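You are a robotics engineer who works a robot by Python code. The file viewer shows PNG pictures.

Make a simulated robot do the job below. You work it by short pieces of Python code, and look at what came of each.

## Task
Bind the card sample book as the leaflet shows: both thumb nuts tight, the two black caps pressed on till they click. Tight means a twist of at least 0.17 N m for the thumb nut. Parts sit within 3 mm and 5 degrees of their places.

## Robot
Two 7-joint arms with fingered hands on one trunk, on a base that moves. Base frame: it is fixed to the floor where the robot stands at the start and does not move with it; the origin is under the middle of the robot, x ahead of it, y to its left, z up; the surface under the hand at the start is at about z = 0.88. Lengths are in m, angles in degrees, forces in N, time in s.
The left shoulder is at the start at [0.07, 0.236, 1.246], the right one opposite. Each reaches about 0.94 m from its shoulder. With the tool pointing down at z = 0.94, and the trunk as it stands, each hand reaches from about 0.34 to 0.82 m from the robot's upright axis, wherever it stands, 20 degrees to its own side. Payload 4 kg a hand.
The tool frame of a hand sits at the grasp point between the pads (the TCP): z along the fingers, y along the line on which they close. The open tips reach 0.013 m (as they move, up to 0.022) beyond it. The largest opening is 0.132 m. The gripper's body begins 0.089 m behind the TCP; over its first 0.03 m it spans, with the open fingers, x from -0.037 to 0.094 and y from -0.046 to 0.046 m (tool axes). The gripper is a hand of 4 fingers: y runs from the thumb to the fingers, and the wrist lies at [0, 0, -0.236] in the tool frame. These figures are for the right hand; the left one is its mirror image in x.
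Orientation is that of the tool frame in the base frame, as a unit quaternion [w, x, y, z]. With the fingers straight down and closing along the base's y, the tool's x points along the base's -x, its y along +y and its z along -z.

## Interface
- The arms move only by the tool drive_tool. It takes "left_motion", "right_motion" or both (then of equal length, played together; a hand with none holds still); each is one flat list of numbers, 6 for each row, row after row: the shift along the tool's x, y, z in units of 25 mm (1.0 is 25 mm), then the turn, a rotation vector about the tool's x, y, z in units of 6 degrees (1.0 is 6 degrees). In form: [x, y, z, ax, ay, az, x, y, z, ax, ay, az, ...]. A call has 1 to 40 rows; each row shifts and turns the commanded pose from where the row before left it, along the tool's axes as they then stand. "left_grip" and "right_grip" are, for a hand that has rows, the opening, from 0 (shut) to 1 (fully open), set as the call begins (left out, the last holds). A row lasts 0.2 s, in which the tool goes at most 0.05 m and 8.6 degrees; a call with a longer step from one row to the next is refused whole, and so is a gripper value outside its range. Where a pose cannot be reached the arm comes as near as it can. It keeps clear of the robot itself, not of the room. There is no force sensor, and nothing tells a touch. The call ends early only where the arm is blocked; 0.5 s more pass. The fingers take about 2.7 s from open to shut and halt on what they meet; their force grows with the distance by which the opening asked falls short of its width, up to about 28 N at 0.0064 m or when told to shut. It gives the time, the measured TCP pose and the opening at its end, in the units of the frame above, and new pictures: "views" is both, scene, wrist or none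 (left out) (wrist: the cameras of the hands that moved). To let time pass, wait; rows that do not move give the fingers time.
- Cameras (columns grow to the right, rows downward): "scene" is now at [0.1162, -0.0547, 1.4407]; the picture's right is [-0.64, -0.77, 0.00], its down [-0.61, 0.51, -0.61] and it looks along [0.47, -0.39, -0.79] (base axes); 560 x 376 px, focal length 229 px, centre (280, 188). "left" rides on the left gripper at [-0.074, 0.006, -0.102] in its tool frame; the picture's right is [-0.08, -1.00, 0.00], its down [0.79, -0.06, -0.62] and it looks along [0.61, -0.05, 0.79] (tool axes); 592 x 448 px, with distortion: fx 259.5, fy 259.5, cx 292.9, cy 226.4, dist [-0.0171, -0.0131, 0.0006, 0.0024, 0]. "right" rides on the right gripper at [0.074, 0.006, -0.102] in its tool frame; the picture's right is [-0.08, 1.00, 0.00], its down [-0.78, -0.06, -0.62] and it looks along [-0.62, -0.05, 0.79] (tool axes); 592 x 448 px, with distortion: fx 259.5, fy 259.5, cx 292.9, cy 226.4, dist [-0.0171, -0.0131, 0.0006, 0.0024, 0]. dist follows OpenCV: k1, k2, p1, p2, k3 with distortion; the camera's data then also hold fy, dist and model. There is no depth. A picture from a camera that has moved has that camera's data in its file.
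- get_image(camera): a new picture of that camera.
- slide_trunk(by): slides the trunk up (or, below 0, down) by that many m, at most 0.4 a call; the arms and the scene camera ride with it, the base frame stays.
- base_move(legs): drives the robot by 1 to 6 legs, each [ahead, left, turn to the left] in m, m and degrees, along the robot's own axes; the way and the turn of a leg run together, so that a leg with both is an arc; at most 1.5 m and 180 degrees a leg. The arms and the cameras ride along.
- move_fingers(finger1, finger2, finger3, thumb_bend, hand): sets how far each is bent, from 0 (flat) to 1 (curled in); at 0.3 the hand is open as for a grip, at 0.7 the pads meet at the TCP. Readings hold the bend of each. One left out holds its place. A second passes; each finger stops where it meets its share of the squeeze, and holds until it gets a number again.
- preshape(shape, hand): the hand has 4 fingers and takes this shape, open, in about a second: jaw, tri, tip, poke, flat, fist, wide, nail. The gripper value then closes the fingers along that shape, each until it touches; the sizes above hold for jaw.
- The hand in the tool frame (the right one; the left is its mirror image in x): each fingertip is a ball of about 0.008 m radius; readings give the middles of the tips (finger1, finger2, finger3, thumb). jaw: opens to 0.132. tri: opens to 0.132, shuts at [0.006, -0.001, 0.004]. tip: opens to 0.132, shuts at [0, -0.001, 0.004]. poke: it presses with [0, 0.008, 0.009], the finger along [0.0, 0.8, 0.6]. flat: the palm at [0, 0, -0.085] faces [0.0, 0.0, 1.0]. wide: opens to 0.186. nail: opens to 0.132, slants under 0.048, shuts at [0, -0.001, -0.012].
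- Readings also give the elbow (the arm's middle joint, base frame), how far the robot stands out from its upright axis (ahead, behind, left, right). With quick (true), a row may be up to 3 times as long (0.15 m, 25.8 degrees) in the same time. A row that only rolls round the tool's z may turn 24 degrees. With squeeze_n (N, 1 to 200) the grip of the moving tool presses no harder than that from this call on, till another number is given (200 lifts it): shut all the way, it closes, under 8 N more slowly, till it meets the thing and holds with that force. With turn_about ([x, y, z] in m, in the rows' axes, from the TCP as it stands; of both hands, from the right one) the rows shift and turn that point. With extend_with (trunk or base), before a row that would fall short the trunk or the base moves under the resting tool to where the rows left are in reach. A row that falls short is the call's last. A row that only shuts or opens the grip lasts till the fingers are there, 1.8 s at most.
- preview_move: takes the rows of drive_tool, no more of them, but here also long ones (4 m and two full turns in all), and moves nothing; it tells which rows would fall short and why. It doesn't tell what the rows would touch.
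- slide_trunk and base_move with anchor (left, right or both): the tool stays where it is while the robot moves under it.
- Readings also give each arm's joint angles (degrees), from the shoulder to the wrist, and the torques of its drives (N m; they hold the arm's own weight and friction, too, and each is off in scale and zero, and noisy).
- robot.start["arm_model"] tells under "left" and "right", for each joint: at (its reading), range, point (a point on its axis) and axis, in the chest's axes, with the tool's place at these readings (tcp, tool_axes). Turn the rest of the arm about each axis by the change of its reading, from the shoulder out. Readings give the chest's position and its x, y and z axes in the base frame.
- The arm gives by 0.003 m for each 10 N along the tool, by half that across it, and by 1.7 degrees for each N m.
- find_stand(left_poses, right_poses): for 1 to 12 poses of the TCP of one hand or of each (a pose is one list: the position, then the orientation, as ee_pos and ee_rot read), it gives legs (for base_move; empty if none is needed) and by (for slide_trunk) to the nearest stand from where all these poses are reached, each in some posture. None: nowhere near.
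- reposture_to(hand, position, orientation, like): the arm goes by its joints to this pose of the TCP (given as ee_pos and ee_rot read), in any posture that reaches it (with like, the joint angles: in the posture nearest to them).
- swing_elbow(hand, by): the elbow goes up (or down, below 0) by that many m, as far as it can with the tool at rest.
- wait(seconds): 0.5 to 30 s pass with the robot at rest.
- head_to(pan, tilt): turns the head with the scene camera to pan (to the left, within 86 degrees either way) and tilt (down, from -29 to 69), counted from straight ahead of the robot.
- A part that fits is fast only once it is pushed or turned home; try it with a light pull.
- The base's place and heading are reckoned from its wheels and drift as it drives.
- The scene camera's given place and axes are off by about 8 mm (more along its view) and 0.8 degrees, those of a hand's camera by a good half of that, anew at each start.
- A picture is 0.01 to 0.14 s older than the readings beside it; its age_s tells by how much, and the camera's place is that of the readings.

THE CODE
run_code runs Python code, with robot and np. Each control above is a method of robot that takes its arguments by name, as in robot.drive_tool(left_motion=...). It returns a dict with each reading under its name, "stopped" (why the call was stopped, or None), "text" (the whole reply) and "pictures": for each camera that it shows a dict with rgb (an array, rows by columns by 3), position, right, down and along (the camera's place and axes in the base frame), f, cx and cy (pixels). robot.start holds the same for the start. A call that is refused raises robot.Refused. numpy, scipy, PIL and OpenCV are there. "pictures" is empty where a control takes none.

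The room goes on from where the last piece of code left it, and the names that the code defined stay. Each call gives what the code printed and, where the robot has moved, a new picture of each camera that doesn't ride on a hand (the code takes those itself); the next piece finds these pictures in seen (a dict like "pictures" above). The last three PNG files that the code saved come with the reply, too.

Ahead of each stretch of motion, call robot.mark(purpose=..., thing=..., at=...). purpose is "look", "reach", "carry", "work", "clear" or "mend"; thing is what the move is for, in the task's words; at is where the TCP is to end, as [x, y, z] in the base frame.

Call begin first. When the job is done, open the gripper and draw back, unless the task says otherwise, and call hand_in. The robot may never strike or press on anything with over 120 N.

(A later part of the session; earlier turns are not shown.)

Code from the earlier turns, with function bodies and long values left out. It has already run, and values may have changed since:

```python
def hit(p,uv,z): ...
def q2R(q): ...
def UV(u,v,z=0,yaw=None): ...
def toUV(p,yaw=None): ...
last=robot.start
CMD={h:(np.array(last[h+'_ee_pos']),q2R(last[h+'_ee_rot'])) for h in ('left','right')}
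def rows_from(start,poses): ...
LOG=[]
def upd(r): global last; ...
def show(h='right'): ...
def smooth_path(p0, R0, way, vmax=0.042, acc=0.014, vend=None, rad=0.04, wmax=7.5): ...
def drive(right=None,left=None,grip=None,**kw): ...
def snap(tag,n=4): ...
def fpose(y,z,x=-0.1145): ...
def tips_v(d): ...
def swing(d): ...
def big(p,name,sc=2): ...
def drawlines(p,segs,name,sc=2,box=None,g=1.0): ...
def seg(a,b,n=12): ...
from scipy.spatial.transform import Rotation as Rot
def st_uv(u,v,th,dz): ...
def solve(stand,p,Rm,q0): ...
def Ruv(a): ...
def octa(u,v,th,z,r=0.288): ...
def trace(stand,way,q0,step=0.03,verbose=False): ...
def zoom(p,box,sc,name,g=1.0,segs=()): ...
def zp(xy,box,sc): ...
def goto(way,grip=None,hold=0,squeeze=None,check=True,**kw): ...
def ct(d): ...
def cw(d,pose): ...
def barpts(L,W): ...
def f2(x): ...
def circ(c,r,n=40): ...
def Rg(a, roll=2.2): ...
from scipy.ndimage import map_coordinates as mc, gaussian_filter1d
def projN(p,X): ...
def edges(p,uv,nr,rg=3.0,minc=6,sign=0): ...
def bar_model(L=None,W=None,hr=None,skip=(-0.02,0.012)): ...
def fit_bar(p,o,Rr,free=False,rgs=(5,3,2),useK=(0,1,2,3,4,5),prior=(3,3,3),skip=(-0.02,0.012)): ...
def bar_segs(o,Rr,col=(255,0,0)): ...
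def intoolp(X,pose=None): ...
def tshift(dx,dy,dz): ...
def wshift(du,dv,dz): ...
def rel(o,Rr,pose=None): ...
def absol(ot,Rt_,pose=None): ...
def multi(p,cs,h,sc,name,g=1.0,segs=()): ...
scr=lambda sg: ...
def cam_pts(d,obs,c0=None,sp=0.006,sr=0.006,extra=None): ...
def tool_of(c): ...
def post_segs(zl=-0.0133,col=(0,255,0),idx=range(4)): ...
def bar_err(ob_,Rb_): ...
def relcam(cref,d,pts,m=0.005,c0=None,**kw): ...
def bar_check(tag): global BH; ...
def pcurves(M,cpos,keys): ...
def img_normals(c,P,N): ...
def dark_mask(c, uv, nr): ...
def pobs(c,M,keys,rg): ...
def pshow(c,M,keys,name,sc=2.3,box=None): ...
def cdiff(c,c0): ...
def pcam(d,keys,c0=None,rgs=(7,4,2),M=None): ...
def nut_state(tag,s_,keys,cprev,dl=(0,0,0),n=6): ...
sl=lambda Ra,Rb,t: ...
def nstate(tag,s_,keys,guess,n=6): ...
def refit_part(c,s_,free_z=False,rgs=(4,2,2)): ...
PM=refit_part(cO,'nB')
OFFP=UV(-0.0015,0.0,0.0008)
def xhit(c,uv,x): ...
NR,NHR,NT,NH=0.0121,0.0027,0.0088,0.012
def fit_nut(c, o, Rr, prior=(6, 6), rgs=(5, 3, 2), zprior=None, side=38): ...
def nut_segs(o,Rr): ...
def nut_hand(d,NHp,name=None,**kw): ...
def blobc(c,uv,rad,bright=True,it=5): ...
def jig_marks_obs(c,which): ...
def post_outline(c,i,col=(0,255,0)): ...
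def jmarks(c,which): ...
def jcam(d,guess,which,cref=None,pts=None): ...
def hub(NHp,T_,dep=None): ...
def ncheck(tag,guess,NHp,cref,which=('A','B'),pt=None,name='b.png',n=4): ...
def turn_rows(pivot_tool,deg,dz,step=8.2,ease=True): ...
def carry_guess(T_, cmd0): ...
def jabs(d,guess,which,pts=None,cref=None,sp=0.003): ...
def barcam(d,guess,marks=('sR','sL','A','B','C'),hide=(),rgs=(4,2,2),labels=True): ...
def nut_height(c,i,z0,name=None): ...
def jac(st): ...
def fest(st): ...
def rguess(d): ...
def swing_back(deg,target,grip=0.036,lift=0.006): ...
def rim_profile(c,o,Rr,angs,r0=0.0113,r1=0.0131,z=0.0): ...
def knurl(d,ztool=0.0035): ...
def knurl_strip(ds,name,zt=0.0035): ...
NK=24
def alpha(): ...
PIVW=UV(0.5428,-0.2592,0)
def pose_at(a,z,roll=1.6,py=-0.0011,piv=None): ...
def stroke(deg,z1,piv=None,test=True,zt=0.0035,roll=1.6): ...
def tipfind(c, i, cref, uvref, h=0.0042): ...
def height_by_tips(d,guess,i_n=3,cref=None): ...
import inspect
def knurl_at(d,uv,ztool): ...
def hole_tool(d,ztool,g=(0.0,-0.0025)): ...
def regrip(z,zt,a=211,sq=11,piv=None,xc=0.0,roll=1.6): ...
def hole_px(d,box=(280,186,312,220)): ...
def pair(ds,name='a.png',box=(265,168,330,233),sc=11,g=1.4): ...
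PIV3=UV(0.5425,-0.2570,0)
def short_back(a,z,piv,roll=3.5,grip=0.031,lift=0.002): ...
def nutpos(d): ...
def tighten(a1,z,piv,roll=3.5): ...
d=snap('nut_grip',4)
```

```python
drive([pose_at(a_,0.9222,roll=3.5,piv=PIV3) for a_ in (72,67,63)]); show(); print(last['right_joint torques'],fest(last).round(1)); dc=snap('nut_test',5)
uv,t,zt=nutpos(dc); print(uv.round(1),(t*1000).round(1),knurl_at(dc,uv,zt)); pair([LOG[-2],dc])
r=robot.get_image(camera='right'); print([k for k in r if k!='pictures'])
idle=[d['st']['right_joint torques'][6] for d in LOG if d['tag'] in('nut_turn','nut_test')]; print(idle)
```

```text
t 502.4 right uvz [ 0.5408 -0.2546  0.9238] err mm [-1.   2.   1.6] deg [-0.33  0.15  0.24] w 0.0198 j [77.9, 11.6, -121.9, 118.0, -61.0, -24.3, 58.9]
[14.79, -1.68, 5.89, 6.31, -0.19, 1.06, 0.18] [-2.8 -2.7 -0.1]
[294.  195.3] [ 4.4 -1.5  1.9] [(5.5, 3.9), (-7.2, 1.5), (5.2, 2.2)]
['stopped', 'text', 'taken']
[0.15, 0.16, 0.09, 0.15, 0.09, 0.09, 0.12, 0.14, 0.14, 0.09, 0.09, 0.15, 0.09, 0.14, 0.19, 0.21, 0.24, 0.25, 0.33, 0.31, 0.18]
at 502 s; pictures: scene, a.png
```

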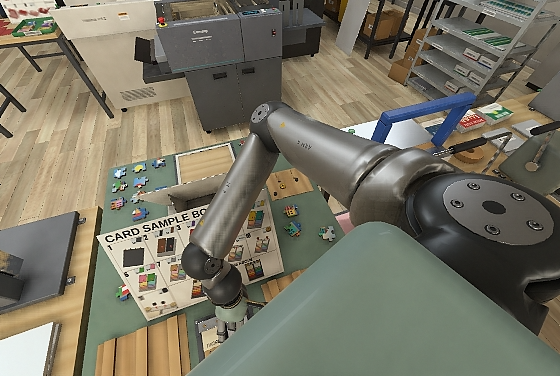

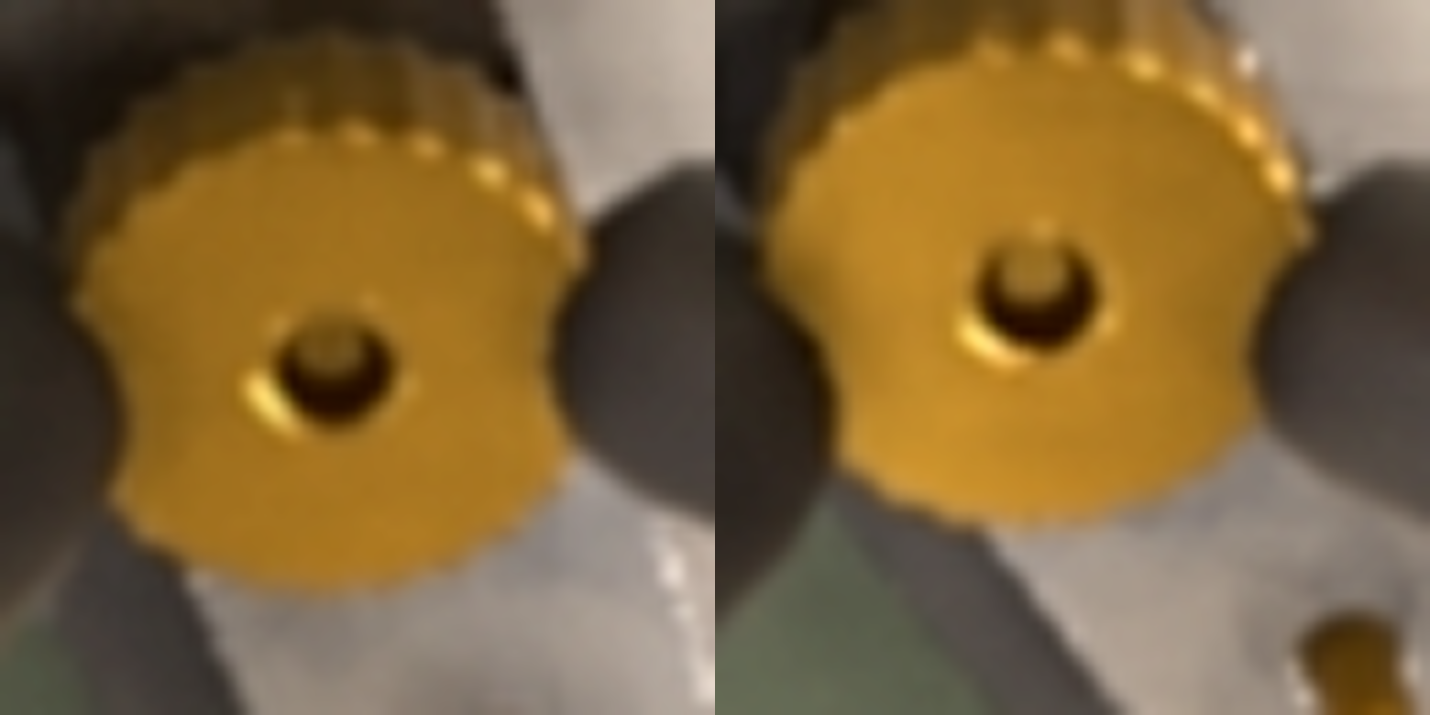

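```python
short_back(104,0.9220,PIV3)
d=snap('nut_open',4); print(nutpos(d),last['right_joint torques'],fest(last)); zoom(d['p'],(200,130,400,260),6,'c.png',1.0)
```

```text
t 505.2 right uvz [ 0.5396 -0.2569  0.9252] err mm [-2.1  0.3  3.2] deg [-0.46  0.13  0.04] w 0.031 j [81.6, 7.2, -126.0, 116.6, -58.2, -20.0, 21.1]
(array([298.0833, 198.0208]), array([0.0019, 0.0003, 0.0033]), np.float64(0.0033000000000000806)) [17.1, -1.64, 6.93, 4.73, 0.09, 0.17, 0.16] [-0.0804  0.128  -0.4574]
at 505 s; pictures: scene, c.png
```

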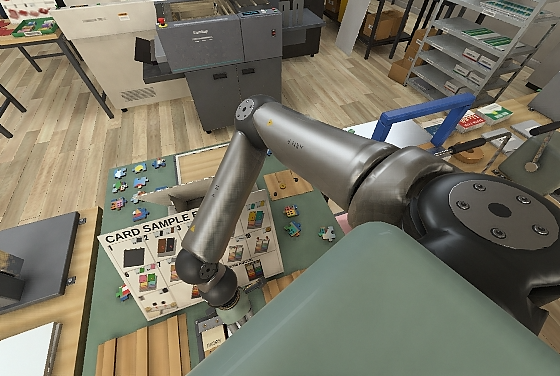

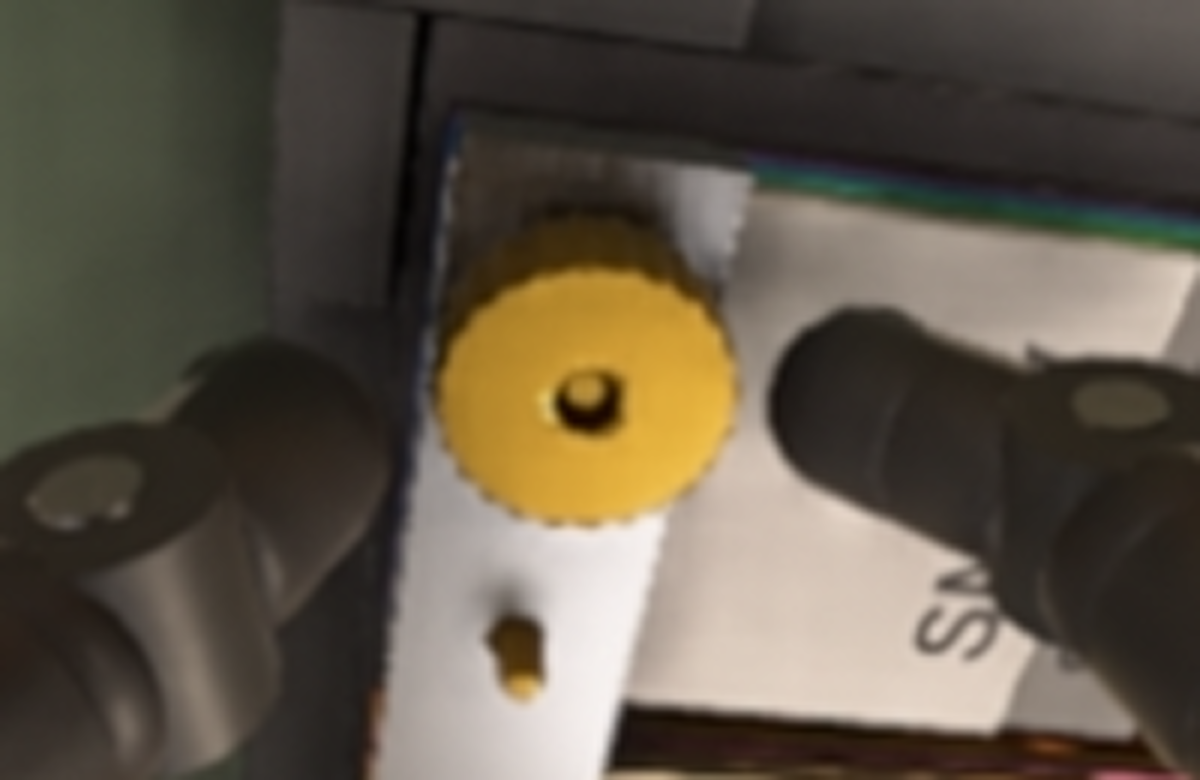

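```python
Rc=CMD['right'][1]; sh=Rc.apply([0.0013,0.0005,0]); sh[2]=0
PIV3b=PIV3+sh
drive([pose_at(104,0.9210,roll=3.5,piv=PIV3b)]); show()
d=snap('nut_open',4); print(nutpos(d),last['right_joint torques'],fest(last))
```

```text
t 505.7 right uvz [ 0.54   -0.2572  0.9239] err mm [-1.5  1.4  2.9] deg [-0.37  0.06 -0.21] w 0.031 j [81.4, 7.3, -126.2, 116.6, -58.1, -20.3, 21.1]
(array([297.7708, 202.625 ]), array([ 0.0001, -0.    ,  0.002 ]), np.float64(0.002000000000000113)) [16.63, -1.65, 6.98, 4.71, 0.1, 0.1, 0.11] [-0.0181  0.2919 -0.9315]
at 506 s; pictures: scene
```

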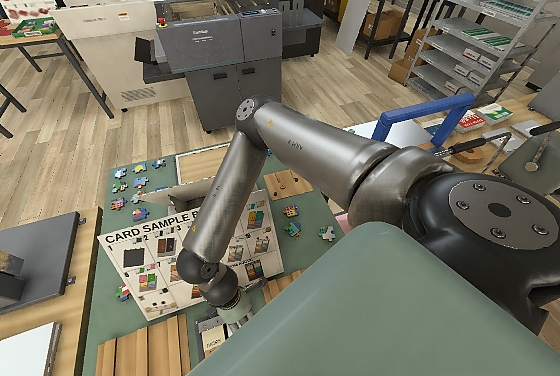

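```python
drive([CMD['right']],None,0.0,squeeze_n=25); show(); d0=snap('nut_grip',5); uv,t,zt=nutpos(d0); print(uv.round(1),(t*1000).round(1),knurl_at(d0,uv,zt),last['right_joint torques'])
drive([pose_at(a_,0.9210,roll=3.5,piv=PIV3b) for a_ in (101,96,92)]); show(); print(last['right_joint torques'],fest(last).round(1)); dc=snap('nut_test',5)
uv,t,zt=nutpos(dc); print(uv.round(1),(t*1000).round(1),knurl_at(dc,uv,zt)); pair([d0,dc],g=1.2)
```

```text
t 507.0 right uvz [ 0.5392 -0.257   0.9231] err mm [-2.3  1.6  2.1] deg [-0.37  0.06 -0.21] w 0.0194 j [81.4, 7.3, -126.2, 116.5, -58.1, -20.2, 21.1]
[296.6 202.6] [ 0.7 -0.5  1.2] [(-1.7, 1.1), (-0.5, 0.3), (-4.3, 0.5)] [17.37, -1.46, 6.94, 4.32, -0.41, 0.2, 0.12]
t 508.1 right uvz [ 0.5397 -0.2573  0.9232] err mm [-1.8  1.1  2.2] deg [-0.23  0.13  0.26] w 0.0193 j [80.8, 8.7, -125.6, 117.2, -58.0, -21.4, 31.7]
[17.17, -2.11, 6.28, 4.92, -0.45, 0.32, 0.12] [ 0.3 -1.6  0.5]
[296.7 202.7] [ 0.5 -0.5  1.3] [(-7.3, 1.0), (-4.6, 0.3), (6.8, 0.7)]
at 508 s; pictures: scene, a.png
```

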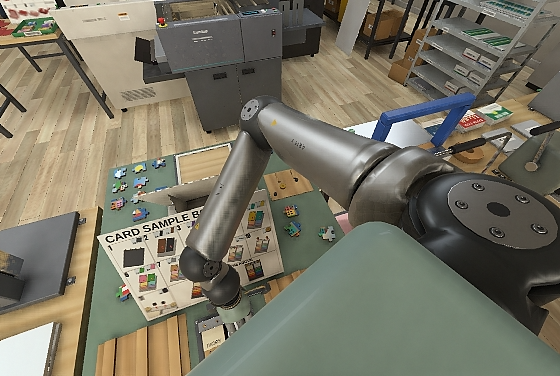

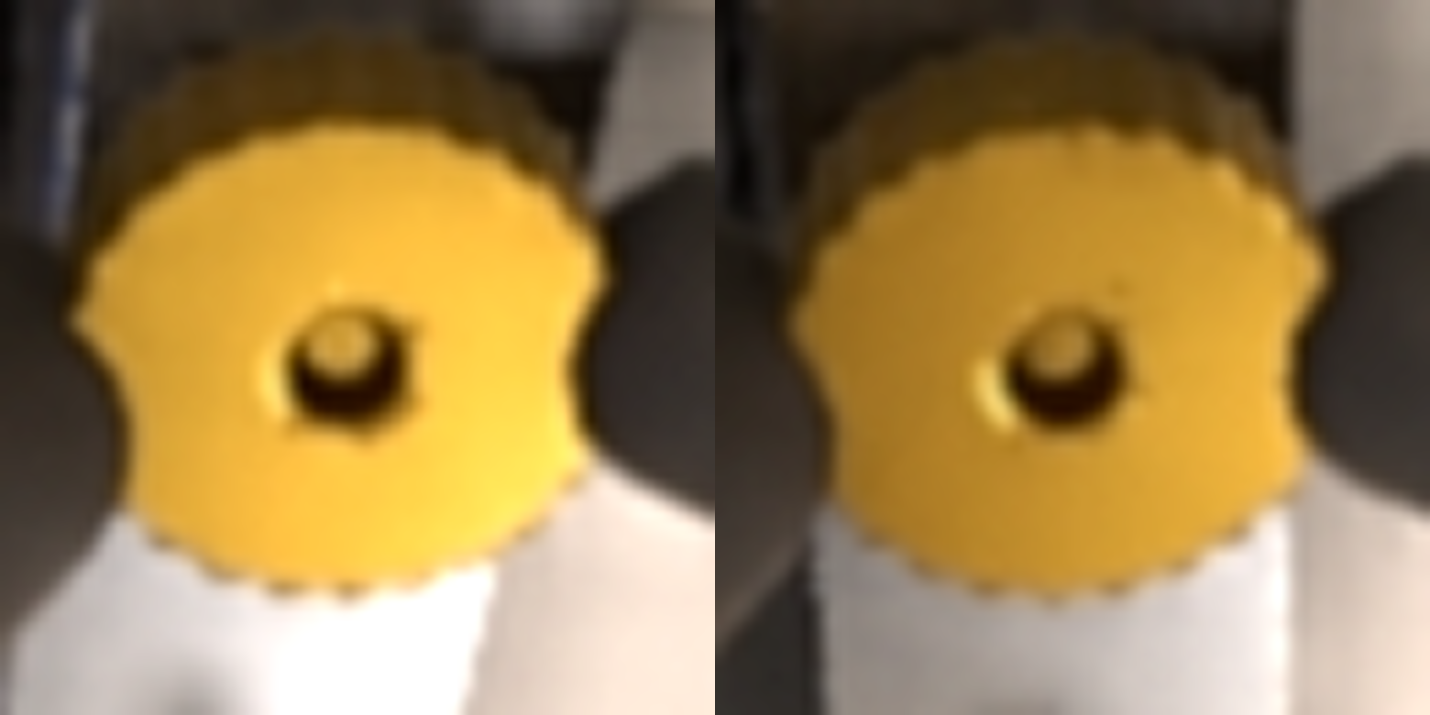

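```python
drive([pose_at(85,0.9210,roll=3.5,piv=PIV3b)]); show(); print(last['right_joint torques'],fest(last).round(1)); dd_=snap('nut_test',6)
def knurl2(d):
    uv,t,zt=nutpos(d); c=ct(d); Rr=Rot.from_euler('x',180,degrees=True); out_=[]
    for lo,hi,z,r0,r1 in [(-50,50,0,0.0113,0.0127),(130,230,0,0.0113,0.0131),(-45,45,-NT,0.0115,0.0131),(-45,45,-0.004,0.0120,0.0122)]:
        a=np.radians(np.arange(lo,hi,0.5)); v=rim_profile(c,t,Rr,a,r0,r1,z); v=v-gaussian_filter1d(v,14,mode='nearest'); w=np.hanning(len(a))
        F=(w*v*np.exp(-1j*NK*a)).sum()/w.sum(); out_.append((round(float(np.degrees(-np.angle(F))/NK),1),round(float(abs(F)),1)))
    return uv.round(1),(t*1000).round(1),out_
for d in (d0,dc,dd_): print(knurl2(d))
pair([dc,dd_],g=1.2)
```

```text
t 508.8 right uvz [ 0.5406 -0.2584  0.9231] err mm [-0.8 -0.1  2.1] deg [-0.28  0.17  0.18] w 0.0186 j [79.9, 9.5, -124.7, 117.2, -58.8, -22.0, 38.3]
[16.21, -2.9, 7.94, 4.69, 0.44, 0.29, 0.2] [-1.1  1.2  0.1]
(array([296.6, 202.6]), array([ 0.7, -0.5,  1.2]), [(-1.7, 1.1), (3.5, 4.4), (-0.5, 0.3), (-4.3, 0.5)])
(array([296.7, 202.7]), array([ 0.5, -0.5,  1.3]), [(-7.3, 1.0), (-0.1, 2.8), (-4.6, 0.3), (6.8, 0.7)])
(array([296.6, 203. ]), array([ 0.4, -0.5,  1.2]), [(-1.2, 2.5), (7.0, 1.7), (1.1, 0.5), (-3.4, 0.6)])
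at 509 s; pictures: scene, a.png
```

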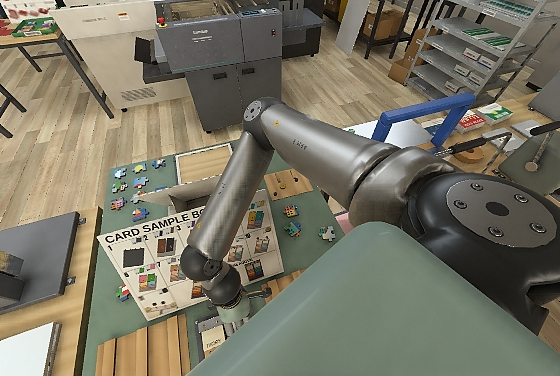

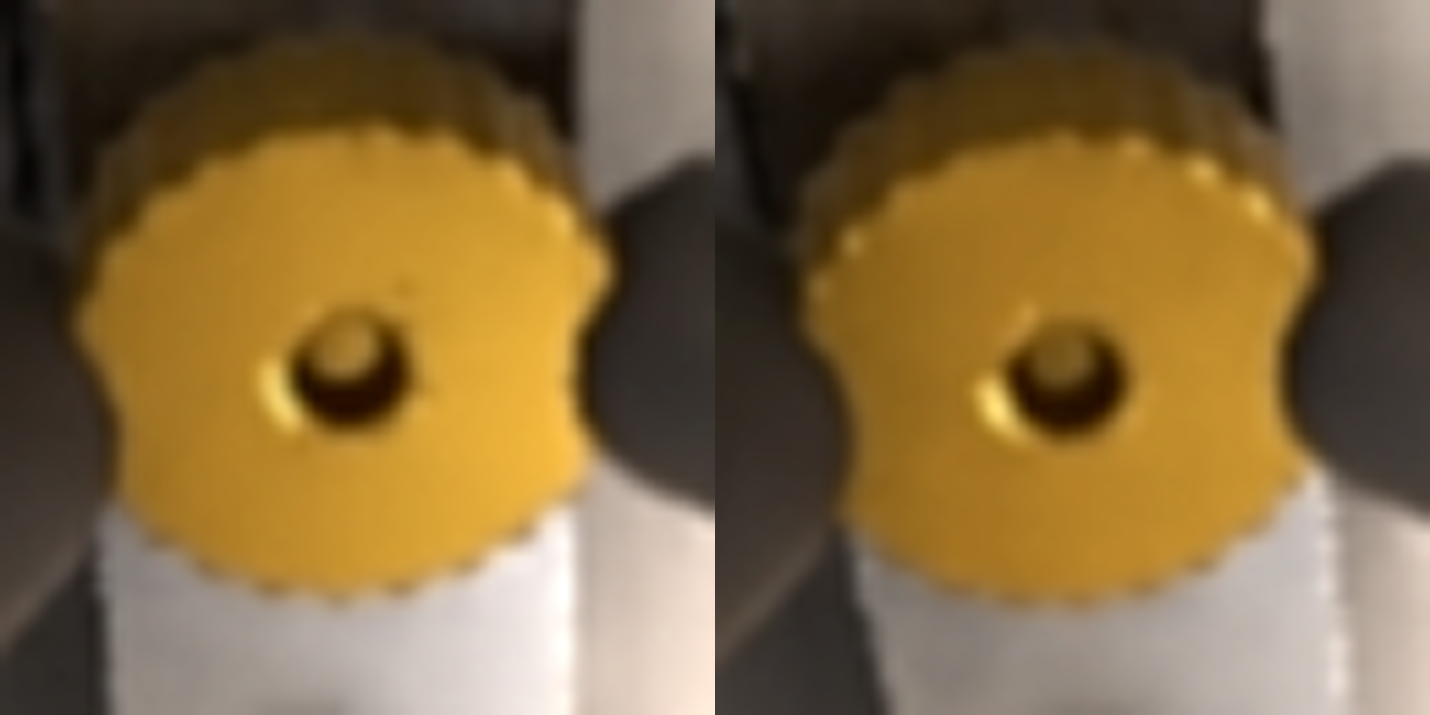

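```python
def al_of(R_):
    yu=toUV(R_.apply([0,1,0])); return np.degrees(np.arctan2(-yu[0],yu[1])),np.degrees(np.arcsin(yu[2]))
i0=[i for i,d in enumerate(LOG) if d['st']['time']>345][0]
for i,d in enumerate(LOG[i0:]):
    st=d['st']
    if st['time']>425: break
    print(i+i0,d['tag'],st['time'],toUV(d['cmd'][0]).round(4),(toUV(np.array(st['right_ee_pos'])-d['cmd'][0])*1000).round(1),np.round(al_of(d['cmd'][1]),1),st['right_shape'],st['right_gripper_width'],st['right_bend'],st['right_joint angles'][6])
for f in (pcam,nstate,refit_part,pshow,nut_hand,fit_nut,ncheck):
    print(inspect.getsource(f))
print(PM)
```

```text
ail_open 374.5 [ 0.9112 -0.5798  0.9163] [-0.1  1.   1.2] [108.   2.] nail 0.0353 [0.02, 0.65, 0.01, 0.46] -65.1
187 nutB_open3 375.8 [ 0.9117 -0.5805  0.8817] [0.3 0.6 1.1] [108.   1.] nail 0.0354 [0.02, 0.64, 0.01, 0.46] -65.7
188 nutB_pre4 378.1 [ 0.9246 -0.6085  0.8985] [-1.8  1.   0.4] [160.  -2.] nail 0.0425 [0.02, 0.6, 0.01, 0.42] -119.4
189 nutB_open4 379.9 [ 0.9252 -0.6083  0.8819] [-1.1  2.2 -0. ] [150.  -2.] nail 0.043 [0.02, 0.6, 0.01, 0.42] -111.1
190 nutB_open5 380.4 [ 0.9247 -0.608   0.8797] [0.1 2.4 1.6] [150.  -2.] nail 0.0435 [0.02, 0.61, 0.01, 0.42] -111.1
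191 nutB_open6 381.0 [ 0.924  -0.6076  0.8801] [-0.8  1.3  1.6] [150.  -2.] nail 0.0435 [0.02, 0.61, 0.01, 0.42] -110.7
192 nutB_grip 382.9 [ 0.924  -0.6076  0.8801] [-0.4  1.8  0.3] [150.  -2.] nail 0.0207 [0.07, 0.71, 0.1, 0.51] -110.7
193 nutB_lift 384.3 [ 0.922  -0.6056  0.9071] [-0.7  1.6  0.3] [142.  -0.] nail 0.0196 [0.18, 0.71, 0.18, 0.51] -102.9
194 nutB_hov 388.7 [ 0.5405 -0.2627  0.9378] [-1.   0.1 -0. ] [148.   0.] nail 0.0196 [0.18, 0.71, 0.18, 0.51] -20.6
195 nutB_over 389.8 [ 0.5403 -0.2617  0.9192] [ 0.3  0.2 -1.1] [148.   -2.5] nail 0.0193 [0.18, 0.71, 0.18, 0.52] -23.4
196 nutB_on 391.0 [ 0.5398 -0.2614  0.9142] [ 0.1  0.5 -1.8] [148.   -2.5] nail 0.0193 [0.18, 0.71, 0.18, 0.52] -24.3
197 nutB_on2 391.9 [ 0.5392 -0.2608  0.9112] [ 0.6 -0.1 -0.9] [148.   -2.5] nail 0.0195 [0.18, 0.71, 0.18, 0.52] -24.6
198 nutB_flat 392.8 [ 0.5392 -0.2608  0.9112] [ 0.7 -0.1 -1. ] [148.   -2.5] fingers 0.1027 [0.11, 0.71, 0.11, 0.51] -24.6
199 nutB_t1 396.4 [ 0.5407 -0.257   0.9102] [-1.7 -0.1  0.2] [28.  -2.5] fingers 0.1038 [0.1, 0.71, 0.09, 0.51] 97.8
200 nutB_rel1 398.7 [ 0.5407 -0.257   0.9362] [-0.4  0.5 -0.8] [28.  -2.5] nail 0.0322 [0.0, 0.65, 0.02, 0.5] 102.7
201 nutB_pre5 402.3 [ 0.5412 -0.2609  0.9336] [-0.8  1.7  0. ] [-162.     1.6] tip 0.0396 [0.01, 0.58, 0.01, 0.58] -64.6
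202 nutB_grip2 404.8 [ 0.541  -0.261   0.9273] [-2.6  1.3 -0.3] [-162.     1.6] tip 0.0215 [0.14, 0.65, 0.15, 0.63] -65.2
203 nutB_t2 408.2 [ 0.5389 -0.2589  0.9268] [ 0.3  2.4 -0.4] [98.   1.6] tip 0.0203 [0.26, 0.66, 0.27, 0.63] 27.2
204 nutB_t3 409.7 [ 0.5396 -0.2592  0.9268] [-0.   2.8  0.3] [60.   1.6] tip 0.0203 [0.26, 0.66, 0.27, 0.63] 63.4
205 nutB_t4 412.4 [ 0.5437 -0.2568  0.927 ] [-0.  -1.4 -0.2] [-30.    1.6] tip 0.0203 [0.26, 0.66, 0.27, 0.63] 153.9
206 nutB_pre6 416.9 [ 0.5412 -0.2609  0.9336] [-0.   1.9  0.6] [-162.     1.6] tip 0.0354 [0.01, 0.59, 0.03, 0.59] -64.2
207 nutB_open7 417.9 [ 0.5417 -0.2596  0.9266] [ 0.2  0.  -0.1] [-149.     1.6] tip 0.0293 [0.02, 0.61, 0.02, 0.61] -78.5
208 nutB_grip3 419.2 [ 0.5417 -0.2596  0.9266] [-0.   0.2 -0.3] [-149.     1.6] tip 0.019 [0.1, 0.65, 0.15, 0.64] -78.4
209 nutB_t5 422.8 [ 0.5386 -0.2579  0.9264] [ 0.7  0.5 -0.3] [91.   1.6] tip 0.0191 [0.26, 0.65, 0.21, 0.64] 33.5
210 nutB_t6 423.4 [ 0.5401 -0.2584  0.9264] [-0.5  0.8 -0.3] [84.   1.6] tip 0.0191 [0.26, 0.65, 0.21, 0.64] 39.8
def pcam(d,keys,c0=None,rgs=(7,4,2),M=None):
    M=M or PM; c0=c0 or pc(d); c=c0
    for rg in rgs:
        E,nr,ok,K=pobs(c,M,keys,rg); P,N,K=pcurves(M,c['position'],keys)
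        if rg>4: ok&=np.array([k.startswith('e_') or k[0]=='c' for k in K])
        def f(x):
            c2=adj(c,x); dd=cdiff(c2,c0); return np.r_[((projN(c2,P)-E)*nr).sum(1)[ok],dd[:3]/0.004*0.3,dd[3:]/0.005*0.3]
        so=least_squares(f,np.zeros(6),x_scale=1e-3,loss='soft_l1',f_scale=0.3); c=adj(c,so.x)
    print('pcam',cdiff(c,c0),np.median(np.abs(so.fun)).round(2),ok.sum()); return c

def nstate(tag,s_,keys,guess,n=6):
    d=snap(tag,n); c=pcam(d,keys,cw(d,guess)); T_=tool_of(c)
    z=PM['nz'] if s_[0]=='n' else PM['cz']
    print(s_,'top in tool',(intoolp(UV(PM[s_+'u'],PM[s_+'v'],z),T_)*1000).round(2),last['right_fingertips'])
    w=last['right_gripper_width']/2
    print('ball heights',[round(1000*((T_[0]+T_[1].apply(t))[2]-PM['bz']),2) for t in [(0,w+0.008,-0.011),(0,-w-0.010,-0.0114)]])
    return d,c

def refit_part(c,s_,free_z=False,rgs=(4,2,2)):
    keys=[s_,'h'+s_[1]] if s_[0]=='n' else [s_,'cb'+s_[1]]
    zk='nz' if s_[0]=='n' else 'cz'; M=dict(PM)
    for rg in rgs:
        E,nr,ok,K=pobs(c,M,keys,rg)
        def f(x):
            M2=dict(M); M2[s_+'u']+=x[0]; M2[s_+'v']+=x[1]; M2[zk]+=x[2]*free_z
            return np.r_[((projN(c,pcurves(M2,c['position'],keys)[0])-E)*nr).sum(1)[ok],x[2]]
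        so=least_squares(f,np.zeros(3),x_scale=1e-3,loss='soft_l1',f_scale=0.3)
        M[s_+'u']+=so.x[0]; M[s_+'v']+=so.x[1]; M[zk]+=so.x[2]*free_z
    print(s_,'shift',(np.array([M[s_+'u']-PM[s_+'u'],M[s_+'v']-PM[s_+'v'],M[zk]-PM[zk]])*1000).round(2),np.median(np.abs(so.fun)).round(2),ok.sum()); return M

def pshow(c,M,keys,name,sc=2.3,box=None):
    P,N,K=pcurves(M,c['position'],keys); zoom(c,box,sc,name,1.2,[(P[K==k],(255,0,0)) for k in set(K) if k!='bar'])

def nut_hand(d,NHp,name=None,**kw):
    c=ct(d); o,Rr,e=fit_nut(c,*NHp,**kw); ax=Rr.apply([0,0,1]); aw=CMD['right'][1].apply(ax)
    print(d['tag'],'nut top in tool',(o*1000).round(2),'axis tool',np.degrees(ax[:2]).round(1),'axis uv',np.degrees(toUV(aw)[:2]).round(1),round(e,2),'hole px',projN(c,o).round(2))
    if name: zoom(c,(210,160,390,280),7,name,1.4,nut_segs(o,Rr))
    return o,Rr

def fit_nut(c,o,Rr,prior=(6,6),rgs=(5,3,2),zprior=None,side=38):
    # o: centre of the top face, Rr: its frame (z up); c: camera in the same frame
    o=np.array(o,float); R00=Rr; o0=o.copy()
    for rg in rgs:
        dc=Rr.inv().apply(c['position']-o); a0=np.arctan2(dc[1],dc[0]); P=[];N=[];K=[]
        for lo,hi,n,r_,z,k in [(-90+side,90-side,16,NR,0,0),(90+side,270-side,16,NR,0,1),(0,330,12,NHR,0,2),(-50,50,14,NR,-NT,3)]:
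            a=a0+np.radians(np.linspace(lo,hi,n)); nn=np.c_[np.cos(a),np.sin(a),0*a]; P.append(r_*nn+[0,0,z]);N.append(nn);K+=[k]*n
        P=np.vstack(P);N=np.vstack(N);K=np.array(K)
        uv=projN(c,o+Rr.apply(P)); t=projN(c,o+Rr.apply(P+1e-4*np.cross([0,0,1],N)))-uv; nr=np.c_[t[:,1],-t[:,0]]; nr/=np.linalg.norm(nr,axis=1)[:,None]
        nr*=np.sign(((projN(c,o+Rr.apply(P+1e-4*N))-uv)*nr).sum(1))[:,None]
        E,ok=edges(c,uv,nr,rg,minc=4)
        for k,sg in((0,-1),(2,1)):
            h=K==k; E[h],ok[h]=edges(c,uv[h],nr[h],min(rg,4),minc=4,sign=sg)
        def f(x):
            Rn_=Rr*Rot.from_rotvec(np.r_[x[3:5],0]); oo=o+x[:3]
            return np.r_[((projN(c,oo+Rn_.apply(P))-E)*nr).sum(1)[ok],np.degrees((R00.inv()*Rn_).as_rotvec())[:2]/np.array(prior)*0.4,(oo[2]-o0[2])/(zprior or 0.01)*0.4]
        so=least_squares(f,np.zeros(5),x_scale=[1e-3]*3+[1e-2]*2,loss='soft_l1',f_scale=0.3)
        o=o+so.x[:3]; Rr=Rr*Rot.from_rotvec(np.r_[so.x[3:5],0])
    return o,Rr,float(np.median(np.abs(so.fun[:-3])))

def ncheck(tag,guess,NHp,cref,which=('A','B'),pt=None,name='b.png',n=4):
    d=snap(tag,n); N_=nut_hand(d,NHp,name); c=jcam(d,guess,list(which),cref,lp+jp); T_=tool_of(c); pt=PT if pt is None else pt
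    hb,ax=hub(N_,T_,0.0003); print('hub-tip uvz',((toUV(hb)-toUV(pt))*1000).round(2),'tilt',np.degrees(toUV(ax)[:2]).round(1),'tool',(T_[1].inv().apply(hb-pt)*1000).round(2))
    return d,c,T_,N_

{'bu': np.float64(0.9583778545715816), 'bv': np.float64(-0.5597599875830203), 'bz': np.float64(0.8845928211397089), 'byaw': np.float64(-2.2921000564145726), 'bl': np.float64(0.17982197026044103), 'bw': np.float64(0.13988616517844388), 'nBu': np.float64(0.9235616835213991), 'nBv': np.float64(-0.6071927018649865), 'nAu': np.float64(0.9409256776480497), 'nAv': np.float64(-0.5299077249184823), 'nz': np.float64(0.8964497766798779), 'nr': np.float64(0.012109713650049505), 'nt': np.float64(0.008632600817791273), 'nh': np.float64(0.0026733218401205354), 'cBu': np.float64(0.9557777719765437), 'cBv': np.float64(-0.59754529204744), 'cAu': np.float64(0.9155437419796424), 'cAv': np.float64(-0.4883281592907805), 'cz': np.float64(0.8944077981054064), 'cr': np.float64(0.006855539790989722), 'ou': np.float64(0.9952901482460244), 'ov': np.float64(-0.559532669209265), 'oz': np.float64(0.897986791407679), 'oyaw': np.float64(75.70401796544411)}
at 509 s; pictures: none, as the robot has not moved
```

```python
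for i,d in enumerate(LOG[168:190]):
    st=d['st']; print(i+168,d['tag'],st['time'],toUV(d['cmd'][0]).round(4),(toUV(np.array(st['right_ee_pos'])-d['cmd'][0])*1000).round(1),np.round(al_of(d['cmd'][1]),1),st['right_shape'],st['right_gripper_width'],st['right_joint angles'])
big(LOG[188]['p'],'a.png',2); big(LOG[193]['p'],'b.png',2)
print(LOG[188]['st']['right_fingertips'],LOG[192]['st']['right_fingertips'],LOG[193]['st']['right_fingertips'])
```

```text
168 stack_view 328.7 [ 0.432 -0.2    0.95 ] [ 0.6  0.9 -2.2] [ 0.4 -0. ] jaw 0.0632 [89.5, 59.9, -115.2, 124.5, -68.6, -14.6, 73.9]
169 square0 330.4 [ 0.4295 -0.1689  0.9086] [ 1.1  2.1 -0.8] [ 0.4 -9. ] jaw 0.0632 [87.6, 42.0, -120.9, 117.7, -70.7, -17.1, 86.3]
170 square1 331.5 [ 0.4295 -0.1764  0.909 ] [ 1.7  1.7 -1.8] [ 0.4 -9. ] jaw 0.0634 [87.8, 43.3, -121.1, 118.1, -70.6, -17.4, 85.4]
171 square2 332.0 [ 0.4295 -0.1775  0.909 ] [ 0.7  1.4 -1.1] [ 0.4 -9. ] jaw 0.0634 [87.7, 43.5, -121.2, 118.3, -70.5, -17.6, 85.4]
172 pre_base 335.9 [ 0.4119 -0.3265  0.965 ] [-0.3  0.3 -1.8] [82.  0.] jaw 0.0634 [96.4, 83.6, -120.4, 125.7, -69.9, -13.1, -30.3]
173 post_base 340.4 [ 0.722  -0.5852  1.0219] [0. 0. 0.] [89.7  0.2] jaw 0.0634 [100.0, 83.5, -124.0, 125.8, -69.6, -12.9, -30.1]
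174 bar_pre 342.8 [ 0.998 -0.561  0.935] [ 1.  -0.9  1.2] [88.4  0. ] jaw 0.0399 [81.6, 39.3, -123.4, 47.4, -55.7, 19.6, -52.7]
175 bar_open 347.0 [ 0.995  -0.5587  0.8996] [-2.2  0.3  1.2] [87.6  2.2] tip 0.0363 [76.0, 33.8, -124.7, 37.2, -53.9, 25.0, -53.2]
176 bar_grip 349.2 [ 0.9955 -0.5599  0.8996] [-2.8  0.5  1. ] [87.6  2.2] tip 0.02 [76.0, 33.8, -124.9, 37.0, -53.9, 25.3, -53.3]
177 bar_lift 350.8 [ 0.9815 -0.5599  0.9396] [-1.1  0.5  1.4] [87.6  2.2] tip 0.02 [82.5, 41.7, -121.7, 52.2, -58.1, 17.8, -51.2]
178 bar_hov 356.0 [ 0.519  -0.2075  0.941 ] [-2.2  0.5 -0.3] [90.4  2.2] tip 0.0201 [75.4, 2.8, -115.2, 113.2, -70.0, -22.0, 38.8]
179 bar_over 357.3 [ 0.5406 -0.2099  0.9289] [-0.6  1.8 -1.2] [90.4  2.2] tip 0.0201 [75.1, 5.3, -116.1, 110.6, -67.8, -21.7, 33.4]
180 bar_over2 357.8 [ 0.5399 -0.2093  0.9279] [-2.4  0.5 -0.6] [90.4  2.2] tip 0.0201 [75.0, 5.1, -116.1, 110.4, -67.8, -21.8, 33.5]
181 bar_in 359.2 [ 0.5399 -0.2092  0.9214] [-1.2  0.4 -0.3] [90.4  2.2] tip 0.0201 [74.3, 5.1, -116.6, 109.4, -67.1, -22.3, 32.5]
182 bar_rel 363.1 [ 0.5399 -0.209   0.9424] [0.8 0.6 0.3] [90.4  2.2] tip 0.0356 [76.3, 5.6, -114.6, 112.4, -69.5, -20.7, 35.0]
183 nutB_pre 367.2 [ 0.9105 -0.5787  0.9121] [ 0.3  2.1 -1.7] [95.  2.] tip 0.0356 [80.3, 53.1, -119.2, 71.8, -54.4, 6.3, -53.5]
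184 nutB_open 368.9 [ 0.9113 -0.5807  0.9018] [ 0.6  0.8 -1.5] [95.  2.] tip 0.0356 [79.1, 52.5, -119.2, 70.2, -53.4, 6.7, -54.0]
185 nutB_open2 369.4 [ 0.9111 -0.5796  0.9003] [1.4 1.5 0.8] [95.  2.] tip 0.0356 [78.9, 52.3, -119.2, 70.2, -53.3, 6.6, -53.9]
186 nail_open 374.5 [ 0.9112 -0.5798  0.9163] [-0.1  1.   1.2] [108.   2.] nail 0.0353 [82.4, 53.2, -121.3, 73.0, -54.5, 6.7, -65.1]
187 nutB_open3 375.8 [ 0.9117 -0.5805  0.8817] [0.3 0.6 1.1] [108.   1.] nail 0.0354 [77.7, 50.9, -121.2, 68.6, -50.0, 6.8, -65.7]
188 nutB_pre4 378.1 [ 0.9246 -0.6085  0.8985] [-1.8  1.   0.4] [160.  -2.] nail 0.0425 [81.5, 54.6, -125.9, 69.8, -45.9, 9.5, -119.4]
189 nutB_open4 379.9 [ 0.9252 -0.6083  0.8819] [-1.1  2.2 -0. ] [150.  -2.] nail 0.043 [77.7, 53.1, -123.3, 66.4, -45.3, 9.4, -111.1]
[[0.0234, 0.1018, -0.0097], [-0.0001, 0.0305, -0.0117], [-0.0231, 0.1016, -0.0124], [0.0004, -0.0321, -0.0129]] [[0.0231, 0.0957, -0.0061], [-0.0001, 0.0151, -0.0108], [-0.023, 0.095, -0.0061], [-0.0006, -0.0215, -0.0133]] [[0.023, 0.0864, -0.0007], [-0.0001, 0.0151, -0.0108], [-0.0229, 0.0873, -0.001], [-0.0006, -0.0215, -0.0133]]
at 509 s; pictures: a.png, b.png
```

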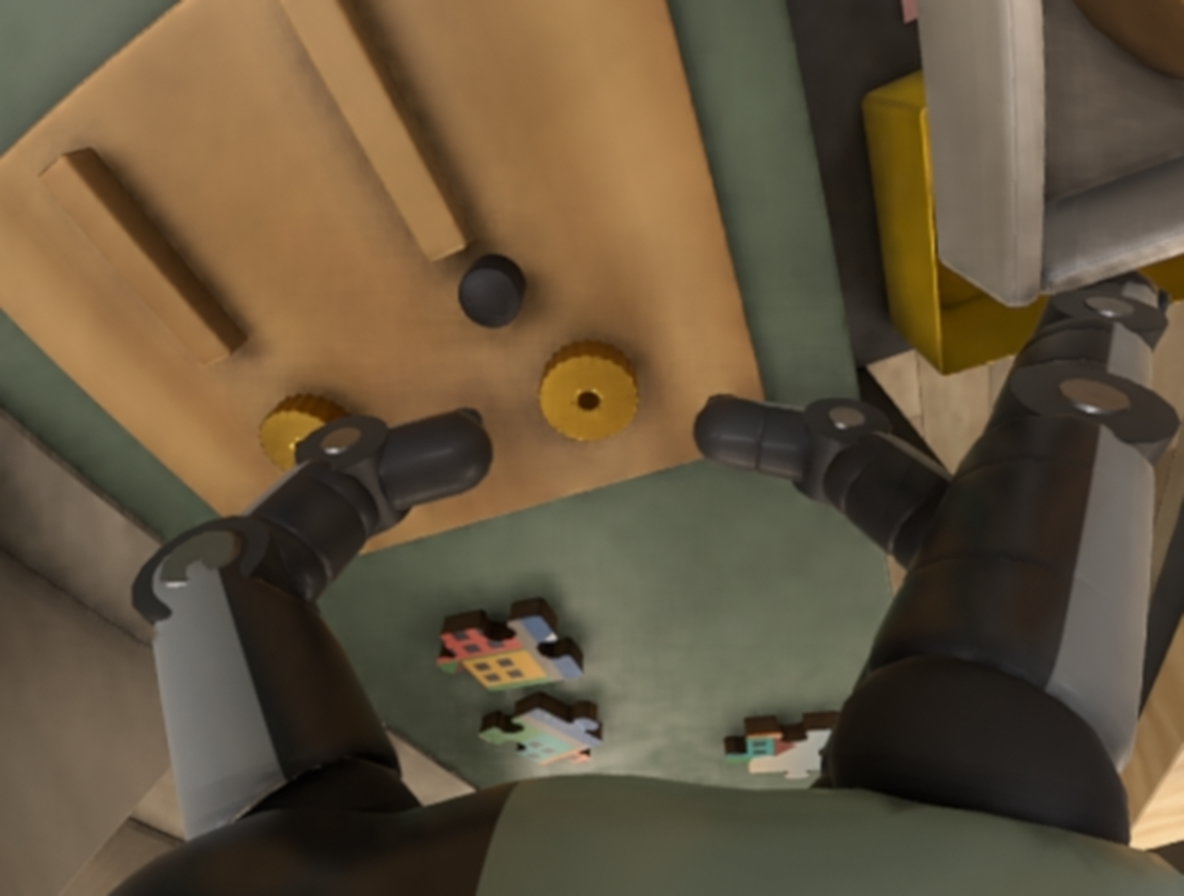

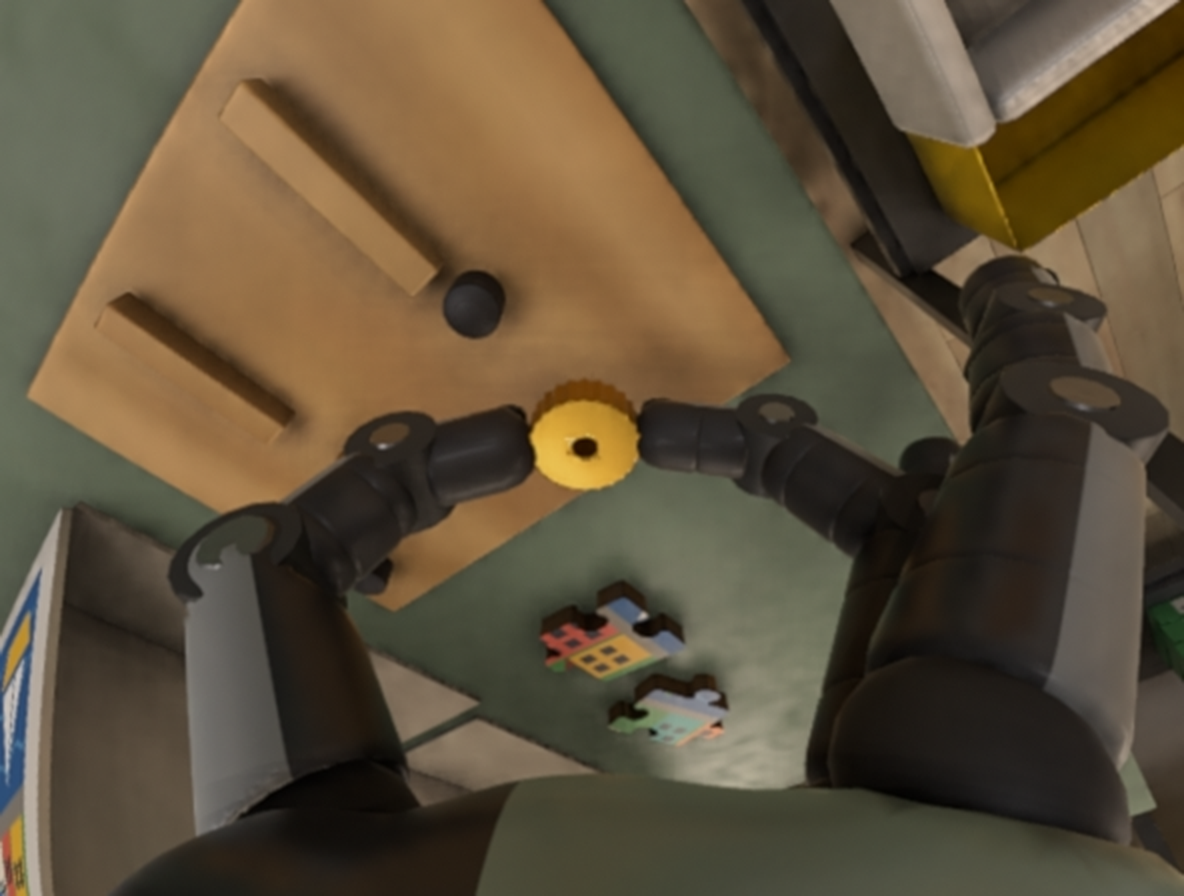

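```python
p0,Rc=CMD['right']; tgt=UV(0.538,-0.295,0.952)
robot.mark(purpose='clear',thing='thumb nut',at=[float(x) for x in tgt])
ps=[(p0,Rc),(p0+[0,0,0.001],Rc)]+smooth_path(p0+[0,0,0.001],Rc,[(p0+[0,0,0.026],Rg(97,2)),(tgt,Rg(128,1))],rad=0.015,vmax=0.03,acc=0.006)
t=robot.preview_move(right_motion=rows_from(CMD['right'],ps))['text']; print(t,len(ps)); assert 'every row' in t
drive(ps,None,0.044/0.132,squeeze_n=4); show()
d=snap('nutB_done',5); big(d['p'],'a.png',2)
```

```text
every row is in reach
right fingertips at the last pose, as now bent (base frame): [[0.394, -0.459, 0.957], [0.448, -0.407, 0.95], [0.383, -0.413, 0.952], [0.48, -0.392, 0.951]] 12
t 512.6 right uvz [ 0.538 -0.294  0.955] err mm [-0.  1.  3.] deg [-0.34 -0.07  0.15] w 0.0435 j [87.1, 8.4, -129.0, 127.0, -58.5, -23.9, 4.2]
at 513 s; pictures: scene, a.png
```

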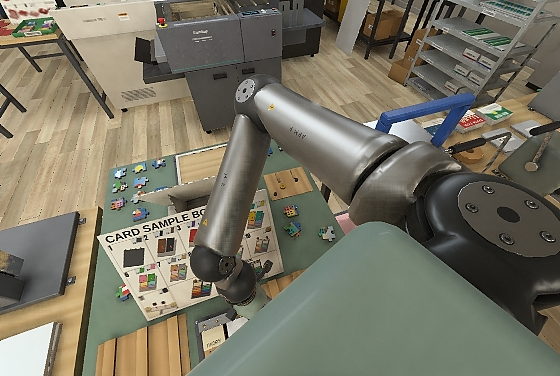

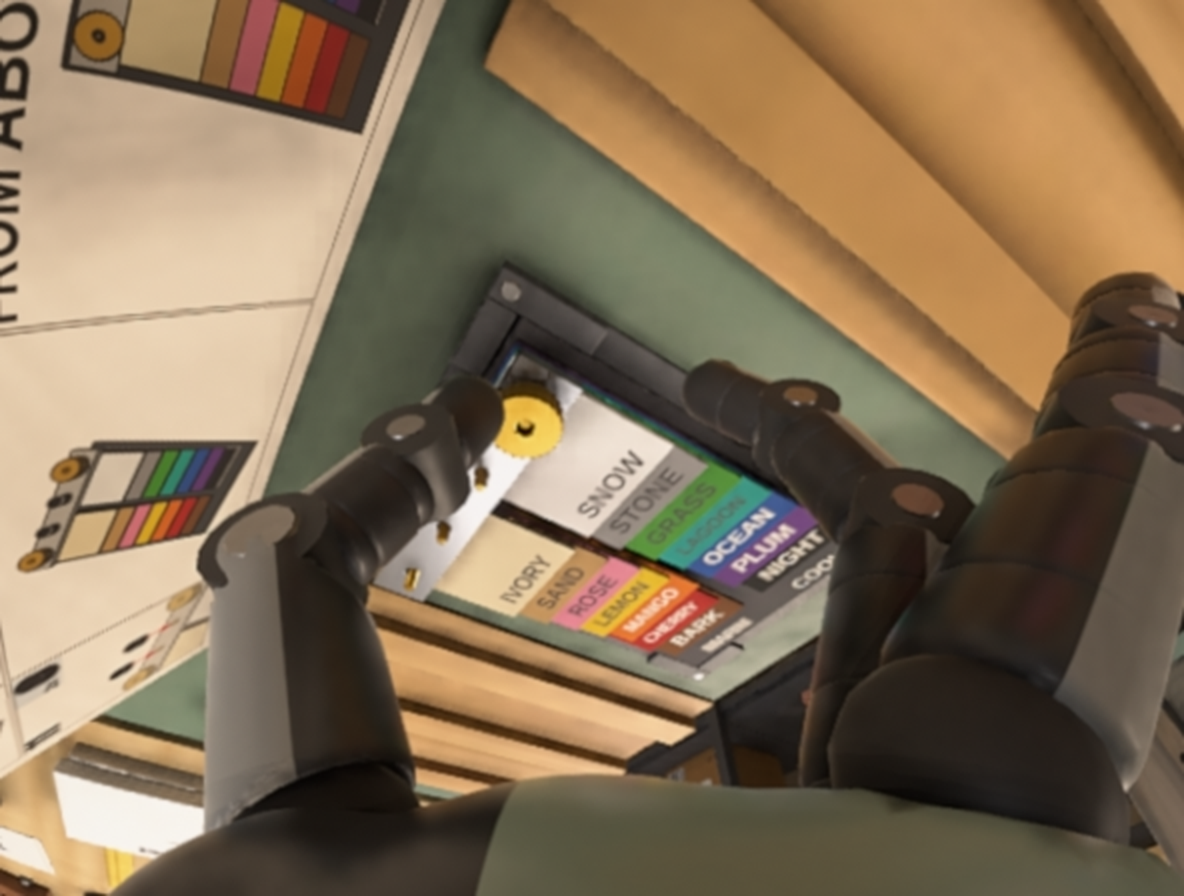

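```python
c=cw(d,rguess(d))
for uv in [(222,1),(170,150),(130,250)]: print(toUV(hit(c,np.array(uv,float),0.880)).round(3))
for uv in [(243,32),(255,0),(330,100),(516,230)]: print('tray',toUV(hit(c,np.array(uv,float),0.888)).round(3))
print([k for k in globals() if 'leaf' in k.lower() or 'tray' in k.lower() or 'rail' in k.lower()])
```

```text
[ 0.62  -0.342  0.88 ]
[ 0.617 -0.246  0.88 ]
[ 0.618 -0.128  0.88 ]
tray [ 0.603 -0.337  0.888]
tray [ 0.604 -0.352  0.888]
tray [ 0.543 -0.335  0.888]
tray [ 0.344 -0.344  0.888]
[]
at 513 s; pictures: none, as the robot has not moved
```

```python
RA=Rg(147,1.5)
def part_pose(s_,z,Rr,gy=-0.001):
    X=UV(PM[s_+'u'],PM[s_+'v'],0)-OFFP; p=X-Rr.apply([0,gy,-0.012]); p[2]=z; return (p,Rr)
print(toUV(OFFP))
hov=part_pose('nA',0.900,RA)
robot.mark(purpose='reach',thing='thumb nut',at=[float(x) for x in part_pose('nA',0.8818,RA)[0]])
way=[(UV(0.575,-0.42,0.952),Rg(135,1.5)),(UV(0.66,-0.535,0.952),Rg(140,1.5)),(UV(0.87,-0.562,0.945),Rg(146,1.5)),(hov[0]+UV(-0.006,-0.003,0.022),RA),hov]
ps=smooth_path(*CMD['right'],way,rad=0.05,vmax=0.042,acc=0.012,vend=0.005)
t=robot.preview_move(right_motion=rows_from(CMD['right'],ps))['text']; print(t,len(ps)); assert 'every row' in t
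upd(robot.preshape(shape='nail',hand='right'))
drive(ps,None,0.044/0.132); show()
keysA=['e_near','e_far','e_right','e_left','nA','hA','nbA','cB','cbB']
d=snap('nutA_pre',6); big(d['p'],'a.png',2); print(last['right_fingertips'])
```

```text
[-0.0015  0.      0.0008]
every row is in reach
right fingertips at the last pose, as now bent (base frame): [[0.753, -0.803, 0.919], [0.788, -0.736, 0.898], [0.721, -0.771, 0.919], [0.832, -0.693, 0.9]] 17
t 518.0 right uvz [ 0.942  -0.5291  0.9028] err mm [0.3 1.9 2.8] deg [-0.33  0.06 -0.03] w 0.0428 j [78.9, 43.9, -117.9, 63.5, -55.8, 7.0, -103.1]
[[0.0224, 0.1006, -0.0116], [-0.0005, 0.03, -0.0107], [-0.0233, 0.1011, -0.0103], [-0.0011, -0.0318, -0.0112]]
at 518 s; pictures: scene, a.png
```

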